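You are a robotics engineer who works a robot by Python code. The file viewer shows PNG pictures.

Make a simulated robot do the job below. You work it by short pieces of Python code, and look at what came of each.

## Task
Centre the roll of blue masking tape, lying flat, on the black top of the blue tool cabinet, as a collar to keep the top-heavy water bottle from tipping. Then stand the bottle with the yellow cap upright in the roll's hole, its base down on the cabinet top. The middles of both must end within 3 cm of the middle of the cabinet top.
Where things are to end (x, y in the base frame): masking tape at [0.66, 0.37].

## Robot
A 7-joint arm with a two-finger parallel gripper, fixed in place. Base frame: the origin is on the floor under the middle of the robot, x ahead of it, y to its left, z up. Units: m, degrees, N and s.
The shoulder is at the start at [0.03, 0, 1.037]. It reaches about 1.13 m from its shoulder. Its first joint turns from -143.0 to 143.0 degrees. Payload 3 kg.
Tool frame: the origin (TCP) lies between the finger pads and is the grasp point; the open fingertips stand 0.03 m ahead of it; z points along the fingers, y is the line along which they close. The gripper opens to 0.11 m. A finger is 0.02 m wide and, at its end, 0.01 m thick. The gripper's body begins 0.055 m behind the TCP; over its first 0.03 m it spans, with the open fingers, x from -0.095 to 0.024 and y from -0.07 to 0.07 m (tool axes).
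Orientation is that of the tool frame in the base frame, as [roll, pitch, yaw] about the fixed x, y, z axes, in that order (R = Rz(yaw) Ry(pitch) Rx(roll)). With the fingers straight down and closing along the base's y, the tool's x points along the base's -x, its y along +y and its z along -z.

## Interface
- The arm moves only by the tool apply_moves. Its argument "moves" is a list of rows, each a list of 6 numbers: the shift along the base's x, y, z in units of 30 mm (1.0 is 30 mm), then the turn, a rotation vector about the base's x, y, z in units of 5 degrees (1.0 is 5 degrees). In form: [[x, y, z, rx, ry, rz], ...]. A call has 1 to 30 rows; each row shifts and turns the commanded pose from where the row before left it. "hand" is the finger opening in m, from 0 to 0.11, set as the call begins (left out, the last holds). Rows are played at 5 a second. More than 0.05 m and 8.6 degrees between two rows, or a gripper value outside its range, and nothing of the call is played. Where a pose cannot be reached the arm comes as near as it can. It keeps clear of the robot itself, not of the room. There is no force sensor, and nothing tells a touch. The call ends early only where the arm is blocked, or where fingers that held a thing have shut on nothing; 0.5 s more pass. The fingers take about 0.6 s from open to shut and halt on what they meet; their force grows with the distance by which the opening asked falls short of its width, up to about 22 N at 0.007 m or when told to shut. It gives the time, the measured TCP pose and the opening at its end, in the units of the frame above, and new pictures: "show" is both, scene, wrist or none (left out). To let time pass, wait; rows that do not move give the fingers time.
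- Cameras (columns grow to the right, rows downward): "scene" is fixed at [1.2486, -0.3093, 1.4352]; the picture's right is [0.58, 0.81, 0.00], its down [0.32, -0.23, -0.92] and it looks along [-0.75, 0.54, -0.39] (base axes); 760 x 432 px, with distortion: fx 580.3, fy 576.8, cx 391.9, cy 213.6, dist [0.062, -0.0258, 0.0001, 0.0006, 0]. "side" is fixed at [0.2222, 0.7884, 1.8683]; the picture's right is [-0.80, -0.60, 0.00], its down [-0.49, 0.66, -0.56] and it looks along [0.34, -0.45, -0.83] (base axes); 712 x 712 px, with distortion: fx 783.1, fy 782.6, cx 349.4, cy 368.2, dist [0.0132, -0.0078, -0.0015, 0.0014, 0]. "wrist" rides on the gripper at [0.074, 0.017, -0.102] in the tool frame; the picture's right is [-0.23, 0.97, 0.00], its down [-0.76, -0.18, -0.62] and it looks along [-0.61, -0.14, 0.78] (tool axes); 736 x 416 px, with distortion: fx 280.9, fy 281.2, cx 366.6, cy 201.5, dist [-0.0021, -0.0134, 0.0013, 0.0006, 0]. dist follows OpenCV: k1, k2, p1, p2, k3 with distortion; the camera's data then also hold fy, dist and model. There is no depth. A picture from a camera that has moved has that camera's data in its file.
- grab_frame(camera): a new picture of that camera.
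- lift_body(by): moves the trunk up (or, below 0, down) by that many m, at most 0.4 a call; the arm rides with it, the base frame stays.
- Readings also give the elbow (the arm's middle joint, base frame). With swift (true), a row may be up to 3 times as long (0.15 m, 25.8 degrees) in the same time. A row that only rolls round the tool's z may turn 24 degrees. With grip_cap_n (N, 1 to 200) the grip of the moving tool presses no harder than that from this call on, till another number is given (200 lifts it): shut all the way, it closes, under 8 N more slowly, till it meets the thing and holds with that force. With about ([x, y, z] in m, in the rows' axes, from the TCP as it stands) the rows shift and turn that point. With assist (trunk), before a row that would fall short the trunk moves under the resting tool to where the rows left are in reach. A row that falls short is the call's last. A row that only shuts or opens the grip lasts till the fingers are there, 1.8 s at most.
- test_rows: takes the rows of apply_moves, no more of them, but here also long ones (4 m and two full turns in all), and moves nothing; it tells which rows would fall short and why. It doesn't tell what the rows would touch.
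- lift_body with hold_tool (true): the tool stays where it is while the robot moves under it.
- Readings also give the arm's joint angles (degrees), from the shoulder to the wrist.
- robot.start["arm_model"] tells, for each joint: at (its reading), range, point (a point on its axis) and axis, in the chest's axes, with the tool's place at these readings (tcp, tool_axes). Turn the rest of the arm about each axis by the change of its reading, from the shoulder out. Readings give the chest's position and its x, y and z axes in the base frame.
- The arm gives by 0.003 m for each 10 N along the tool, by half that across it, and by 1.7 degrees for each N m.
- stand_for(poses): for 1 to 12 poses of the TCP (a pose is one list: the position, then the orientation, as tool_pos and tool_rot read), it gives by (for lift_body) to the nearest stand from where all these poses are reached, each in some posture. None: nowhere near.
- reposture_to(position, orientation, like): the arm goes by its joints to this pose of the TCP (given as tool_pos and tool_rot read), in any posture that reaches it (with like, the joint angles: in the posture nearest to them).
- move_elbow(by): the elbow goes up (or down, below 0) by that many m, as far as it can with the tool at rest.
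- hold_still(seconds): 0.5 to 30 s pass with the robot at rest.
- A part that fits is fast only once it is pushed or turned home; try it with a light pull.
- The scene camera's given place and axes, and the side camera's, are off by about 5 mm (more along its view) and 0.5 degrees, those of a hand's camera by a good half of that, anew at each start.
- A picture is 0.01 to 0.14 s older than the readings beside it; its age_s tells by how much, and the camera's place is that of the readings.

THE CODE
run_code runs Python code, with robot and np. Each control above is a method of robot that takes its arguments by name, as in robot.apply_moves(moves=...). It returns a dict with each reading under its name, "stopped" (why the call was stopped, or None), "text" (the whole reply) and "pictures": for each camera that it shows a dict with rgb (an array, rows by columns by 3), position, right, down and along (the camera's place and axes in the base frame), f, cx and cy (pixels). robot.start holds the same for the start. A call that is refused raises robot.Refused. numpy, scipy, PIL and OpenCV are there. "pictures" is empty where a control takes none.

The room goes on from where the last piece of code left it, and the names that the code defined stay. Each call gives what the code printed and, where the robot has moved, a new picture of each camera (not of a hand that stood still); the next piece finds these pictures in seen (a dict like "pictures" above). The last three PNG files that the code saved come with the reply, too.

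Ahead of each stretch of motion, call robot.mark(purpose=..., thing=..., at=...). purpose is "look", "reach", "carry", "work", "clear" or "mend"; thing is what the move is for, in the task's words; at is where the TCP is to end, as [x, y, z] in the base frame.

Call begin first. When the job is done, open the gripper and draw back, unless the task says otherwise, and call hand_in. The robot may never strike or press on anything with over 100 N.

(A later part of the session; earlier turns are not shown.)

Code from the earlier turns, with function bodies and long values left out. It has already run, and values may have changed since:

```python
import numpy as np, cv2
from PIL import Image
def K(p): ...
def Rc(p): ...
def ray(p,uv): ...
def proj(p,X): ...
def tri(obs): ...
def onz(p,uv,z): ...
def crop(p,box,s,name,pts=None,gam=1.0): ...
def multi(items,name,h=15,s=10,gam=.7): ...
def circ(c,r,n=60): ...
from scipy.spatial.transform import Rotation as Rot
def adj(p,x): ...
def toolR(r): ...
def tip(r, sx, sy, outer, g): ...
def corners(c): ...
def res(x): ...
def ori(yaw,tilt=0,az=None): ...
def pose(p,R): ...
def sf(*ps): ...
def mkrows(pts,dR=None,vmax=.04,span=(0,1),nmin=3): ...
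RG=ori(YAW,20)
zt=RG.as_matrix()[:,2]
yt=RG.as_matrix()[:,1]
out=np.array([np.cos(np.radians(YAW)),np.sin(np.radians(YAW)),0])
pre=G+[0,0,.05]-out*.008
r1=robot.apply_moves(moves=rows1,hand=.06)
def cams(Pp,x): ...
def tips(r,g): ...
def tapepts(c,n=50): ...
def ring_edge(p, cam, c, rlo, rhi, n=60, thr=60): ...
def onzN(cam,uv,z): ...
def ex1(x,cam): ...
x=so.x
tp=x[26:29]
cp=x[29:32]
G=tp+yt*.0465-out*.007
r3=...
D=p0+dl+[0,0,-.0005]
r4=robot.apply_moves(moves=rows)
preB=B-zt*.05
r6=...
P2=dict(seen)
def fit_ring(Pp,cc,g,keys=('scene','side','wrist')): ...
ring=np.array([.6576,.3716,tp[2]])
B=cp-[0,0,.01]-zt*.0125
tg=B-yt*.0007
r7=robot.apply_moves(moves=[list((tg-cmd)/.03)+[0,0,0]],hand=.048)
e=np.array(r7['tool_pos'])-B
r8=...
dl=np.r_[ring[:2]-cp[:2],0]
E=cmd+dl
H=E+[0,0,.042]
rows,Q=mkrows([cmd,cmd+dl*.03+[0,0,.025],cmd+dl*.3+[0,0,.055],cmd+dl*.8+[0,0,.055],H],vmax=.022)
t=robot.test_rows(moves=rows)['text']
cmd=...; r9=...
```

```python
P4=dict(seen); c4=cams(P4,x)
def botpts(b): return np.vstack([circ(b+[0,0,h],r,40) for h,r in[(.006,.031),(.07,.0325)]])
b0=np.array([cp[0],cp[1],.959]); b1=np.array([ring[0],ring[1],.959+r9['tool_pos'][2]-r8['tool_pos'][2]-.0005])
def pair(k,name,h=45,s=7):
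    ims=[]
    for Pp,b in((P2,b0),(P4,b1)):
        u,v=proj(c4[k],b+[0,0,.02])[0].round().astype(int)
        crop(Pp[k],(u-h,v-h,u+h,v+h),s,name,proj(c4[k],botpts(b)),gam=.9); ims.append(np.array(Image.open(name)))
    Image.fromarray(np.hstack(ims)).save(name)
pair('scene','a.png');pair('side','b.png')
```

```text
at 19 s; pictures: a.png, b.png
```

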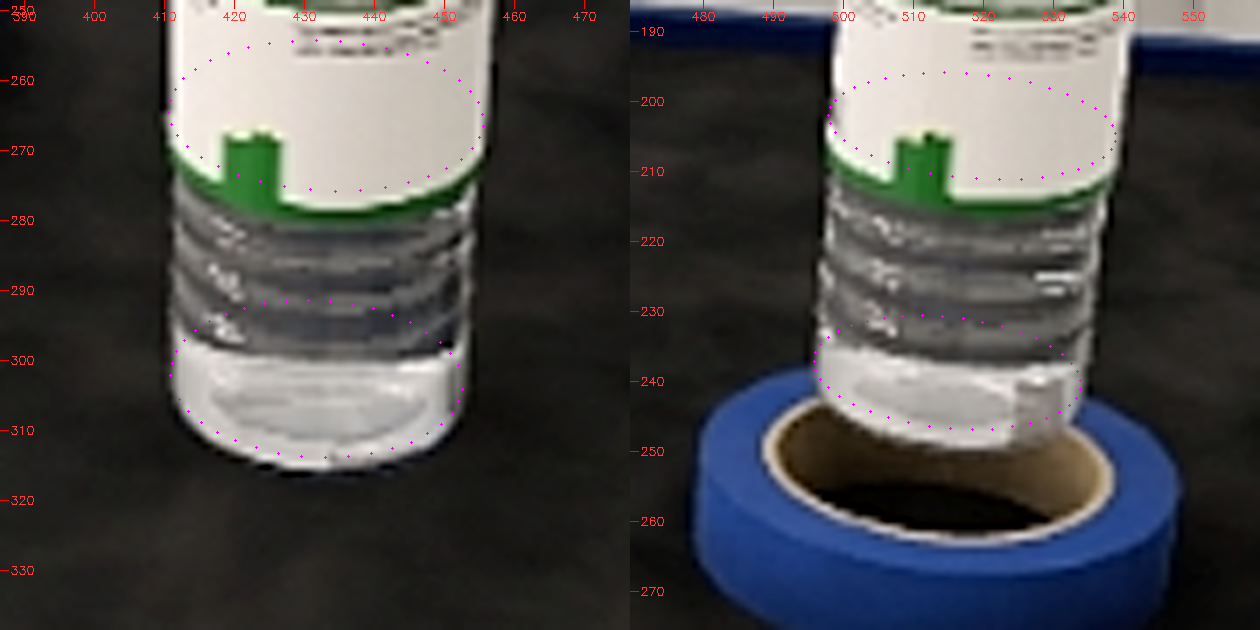

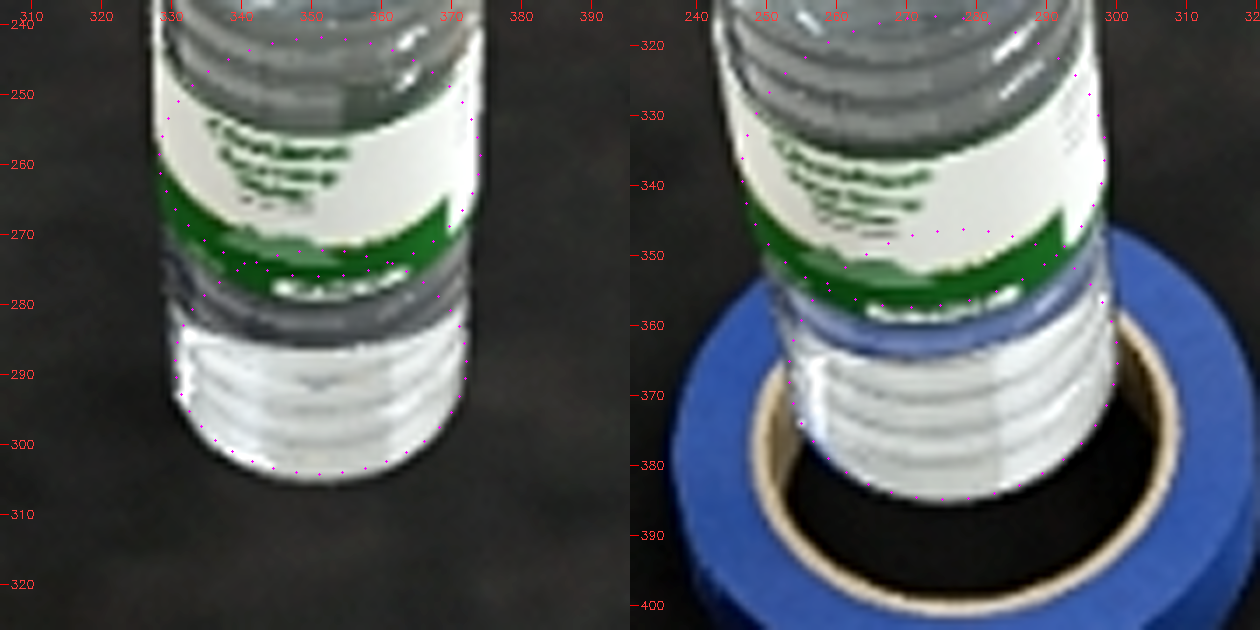

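```python
E2=cmd+[-.0005,.0008,-.0432]
rows,Q=mkrows([cmd,E2],vmax=.01)
r10=robot.apply_moves(moves=rows); cmd=E2.copy(); print(r10['text'],E2)
P4={k:robot.grab_frame(camera=k)['pictures'][k] for k in('scene','side')}
b1=np.array([ring[0],ring[1],.959]); pair('scene','a.png',h=55,s=6);pair('side','b.png',h=55,s=6)
```

```text
time: 20.7
tool_pos: [0.6535, 0.3689, 1.179]
tool_rot: [-179.9, 20.2, -148.2]
finger_gap: 0.0308
joint angles: [-23.7, 15.3, -4.8, 12.7, 7.4, 20.9, -2.1]
elbow: [0.3823, 0.2107, 1.4711]
joints allow a turn about the tool's z of: [170.0, -170.0]
trunk travel left (down, up): [-0.415, 0.075]
chest position: [0.0004, -0.0005, 1.1215]
chest axes: [[1.0, 0.0, -0.0008], [0.0, 1.0, -0.0001], [0.0008, 0.0001, 1.0]] [0.6538 0.3695 1.175 ]
at 21 s; pictures: scene, wrist, side, a.png, b.png
```

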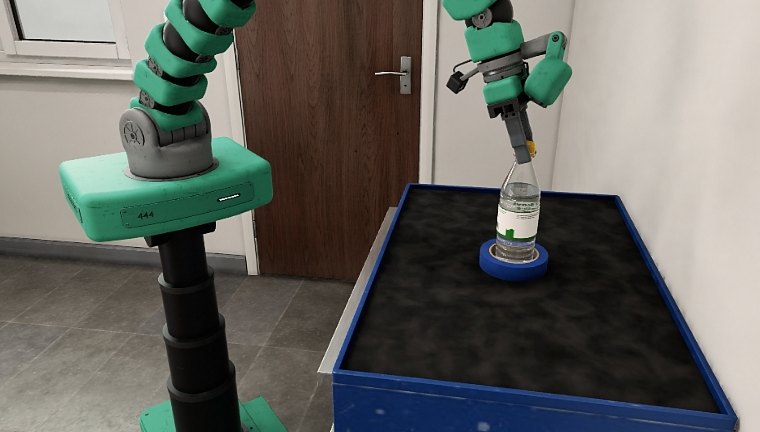

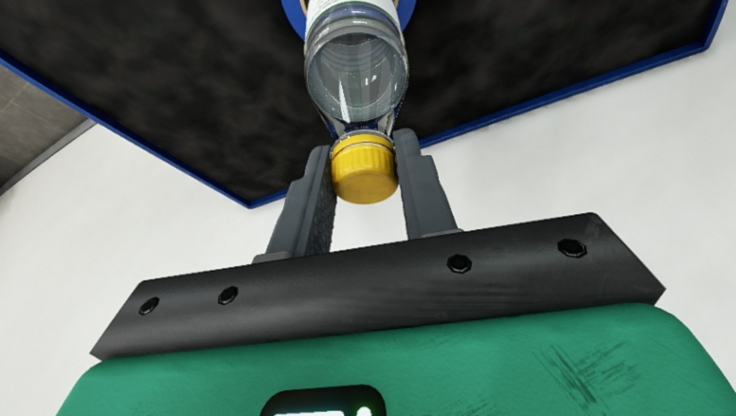

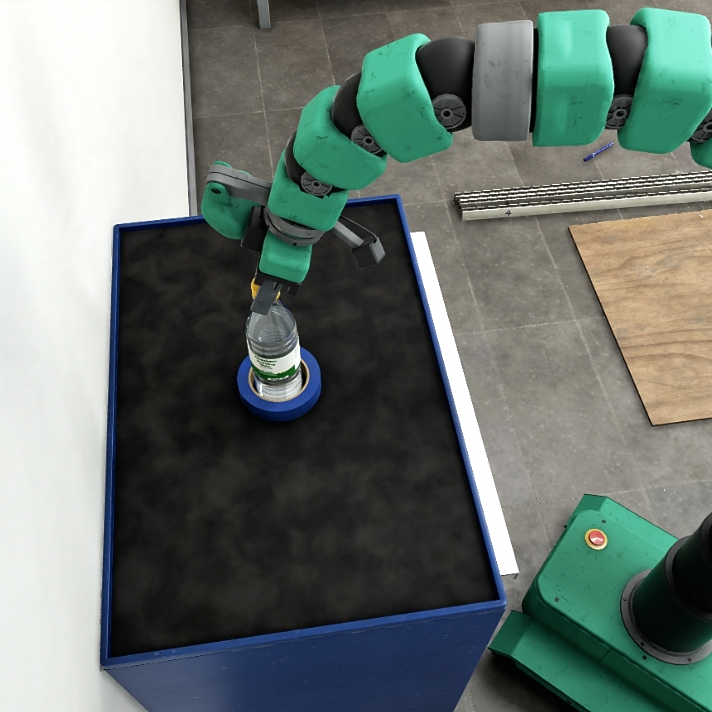

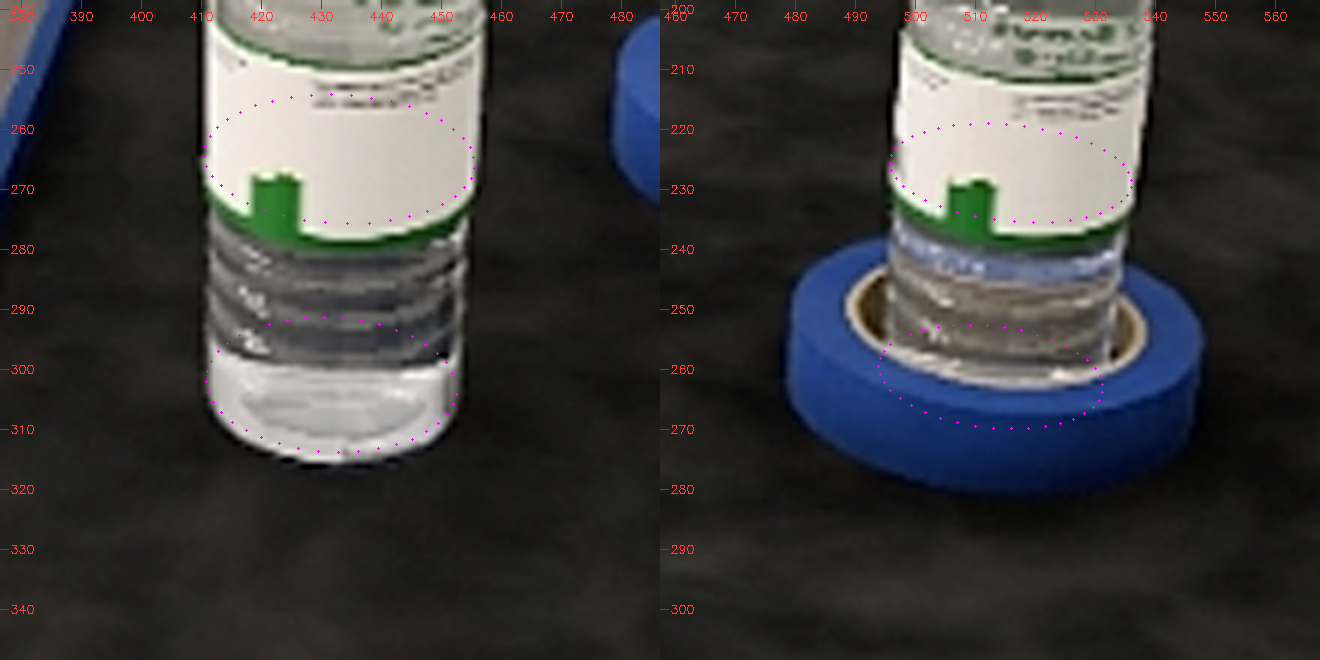

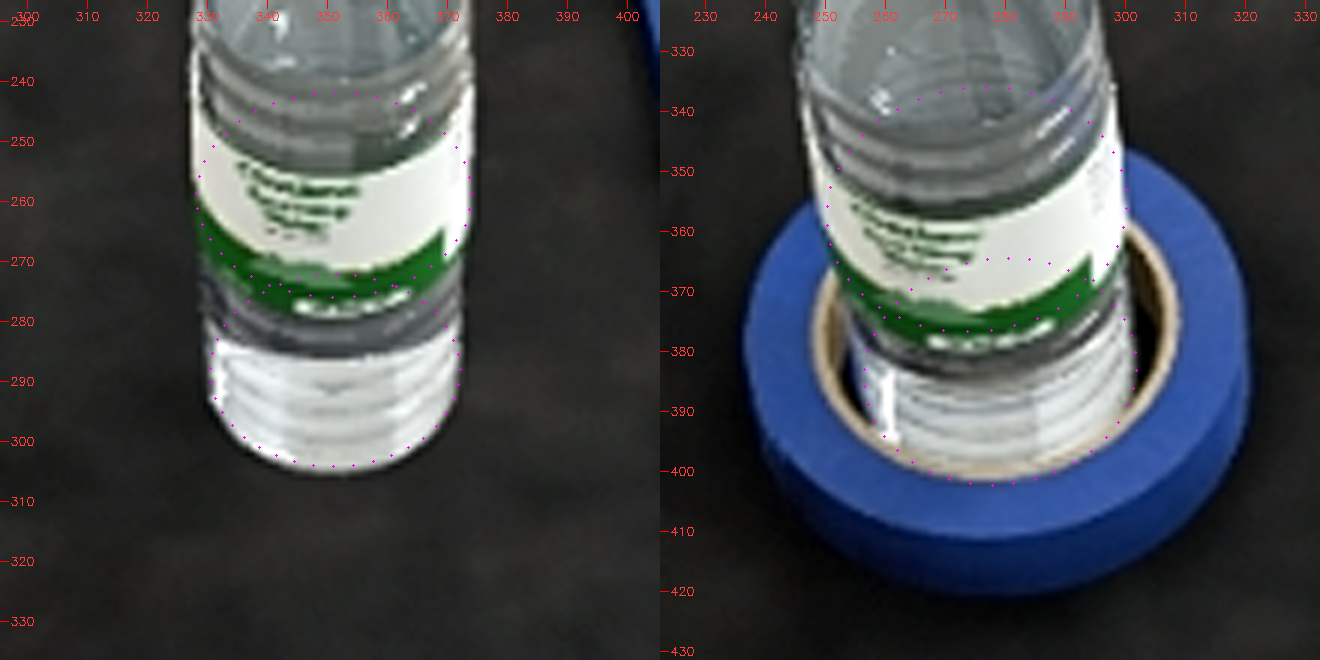

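```python
F=cmd-out*.09+[0,0,.11]
rows,Q=mkrows([cmd,cmd-zt*.055,F],vmax=.03)
t=robot.test_rows(moves=rows)['text']; print(t)
if 'every row' in t:
    robot.mark(purpose='clear',thing='bottle with the yellow cap',at=F.round(4).tolist())
    r11=robot.apply_moves(moves=[[0]*6],hand=.11); print(r11['finger_gap'])
    r12=robot.apply_moves(moves=rows); cmd=F.copy(); print(r12['text'])
    P5={k:robot.grab_frame(camera=k)['pictures'][k] for k in('scene','side','wrist')}; c5=cams(P5,x)
    fit_ring(P5,c5,ring,keys=('scene','side'))
    pts=np.vstack([circ([ring[0],ring[1],z],r,30) for z,r in[(cp[2],.0152),(cp[2]-.02,.0155),(tp[2],.056)]])
    crop(P5['scene'],(465,125,565,295),6,'a.png',proj(c5['scene'],pts),gam=.8)
    crop(P5['side'],(220,260,340,430),6,'b.png',proj(c5['side'],pts),gam=.8)
```

```text
every row is in reach
0.11
time: 23.5
tool_pos: [0.577, 0.3212, 1.288]
tool_rot: [-180.0, 20.2, -148.2]
finger_gap: 0.11
joint angles: [-24.4, 9.2, -4.0, 15.8, 8.5, 22.9, -4.0]
elbow: [0.3016, 0.1662, 1.5547]
joints allow a turn about the tool's z of: [180.0, -180.0]
trunk travel left (down, up): [-0.415, 0.075]
chest position: [0.0003, -0.0005, 1.1215]
chest axes: [[1.0, 0.0, -0.0007], [0.0, 1.0, -0.0001], [0.0007, 0.0001, 1.0]]
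scene 46 [0.6574 0.3715 0.0414]
side 45 [0.6573 0.3714 0.0413]
at 23 s; pictures: scene, wrist, side, a.png, b.png
```

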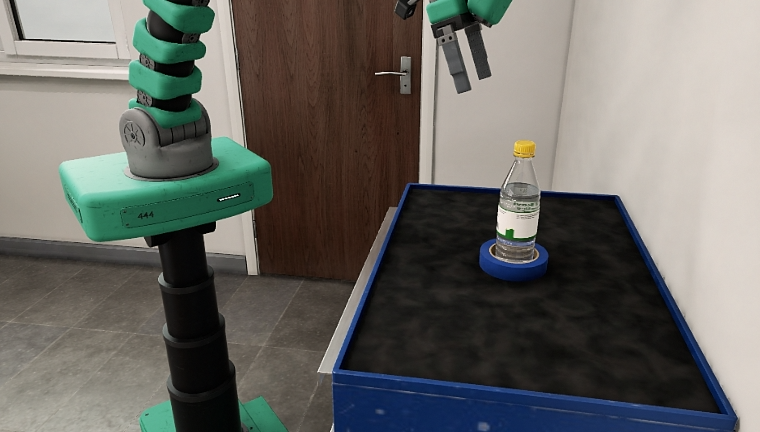

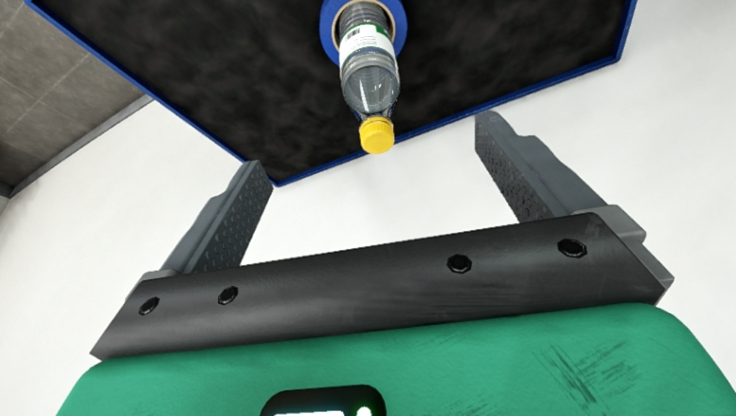

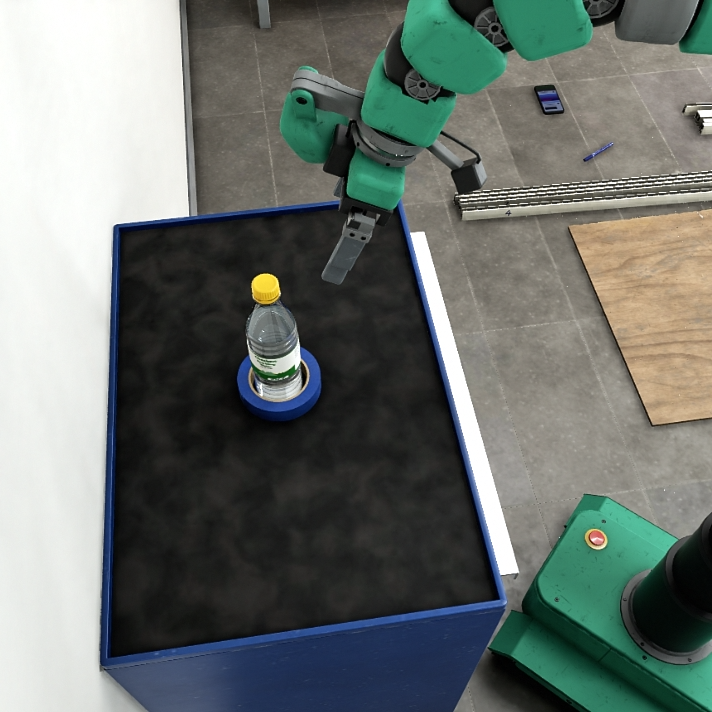

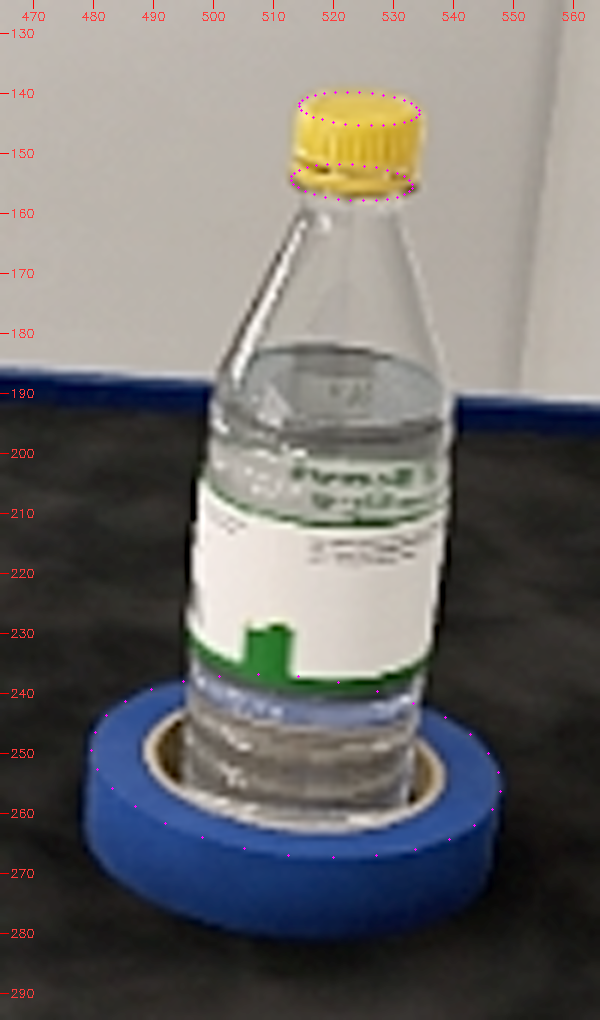

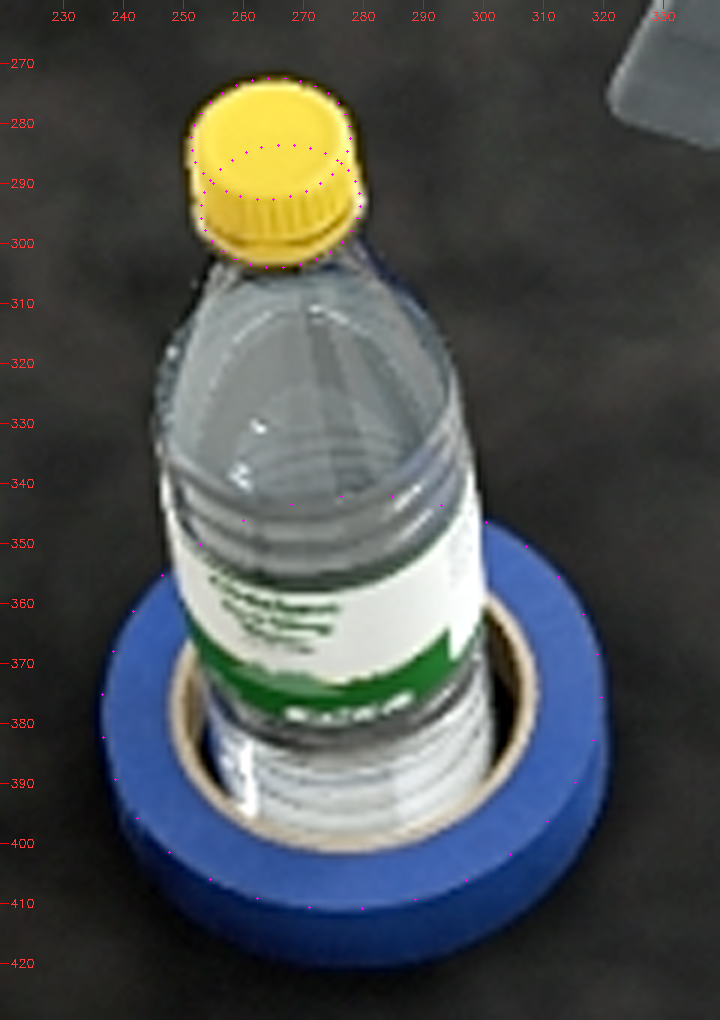

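Request:
hand_in()

```text
Handed in.
```

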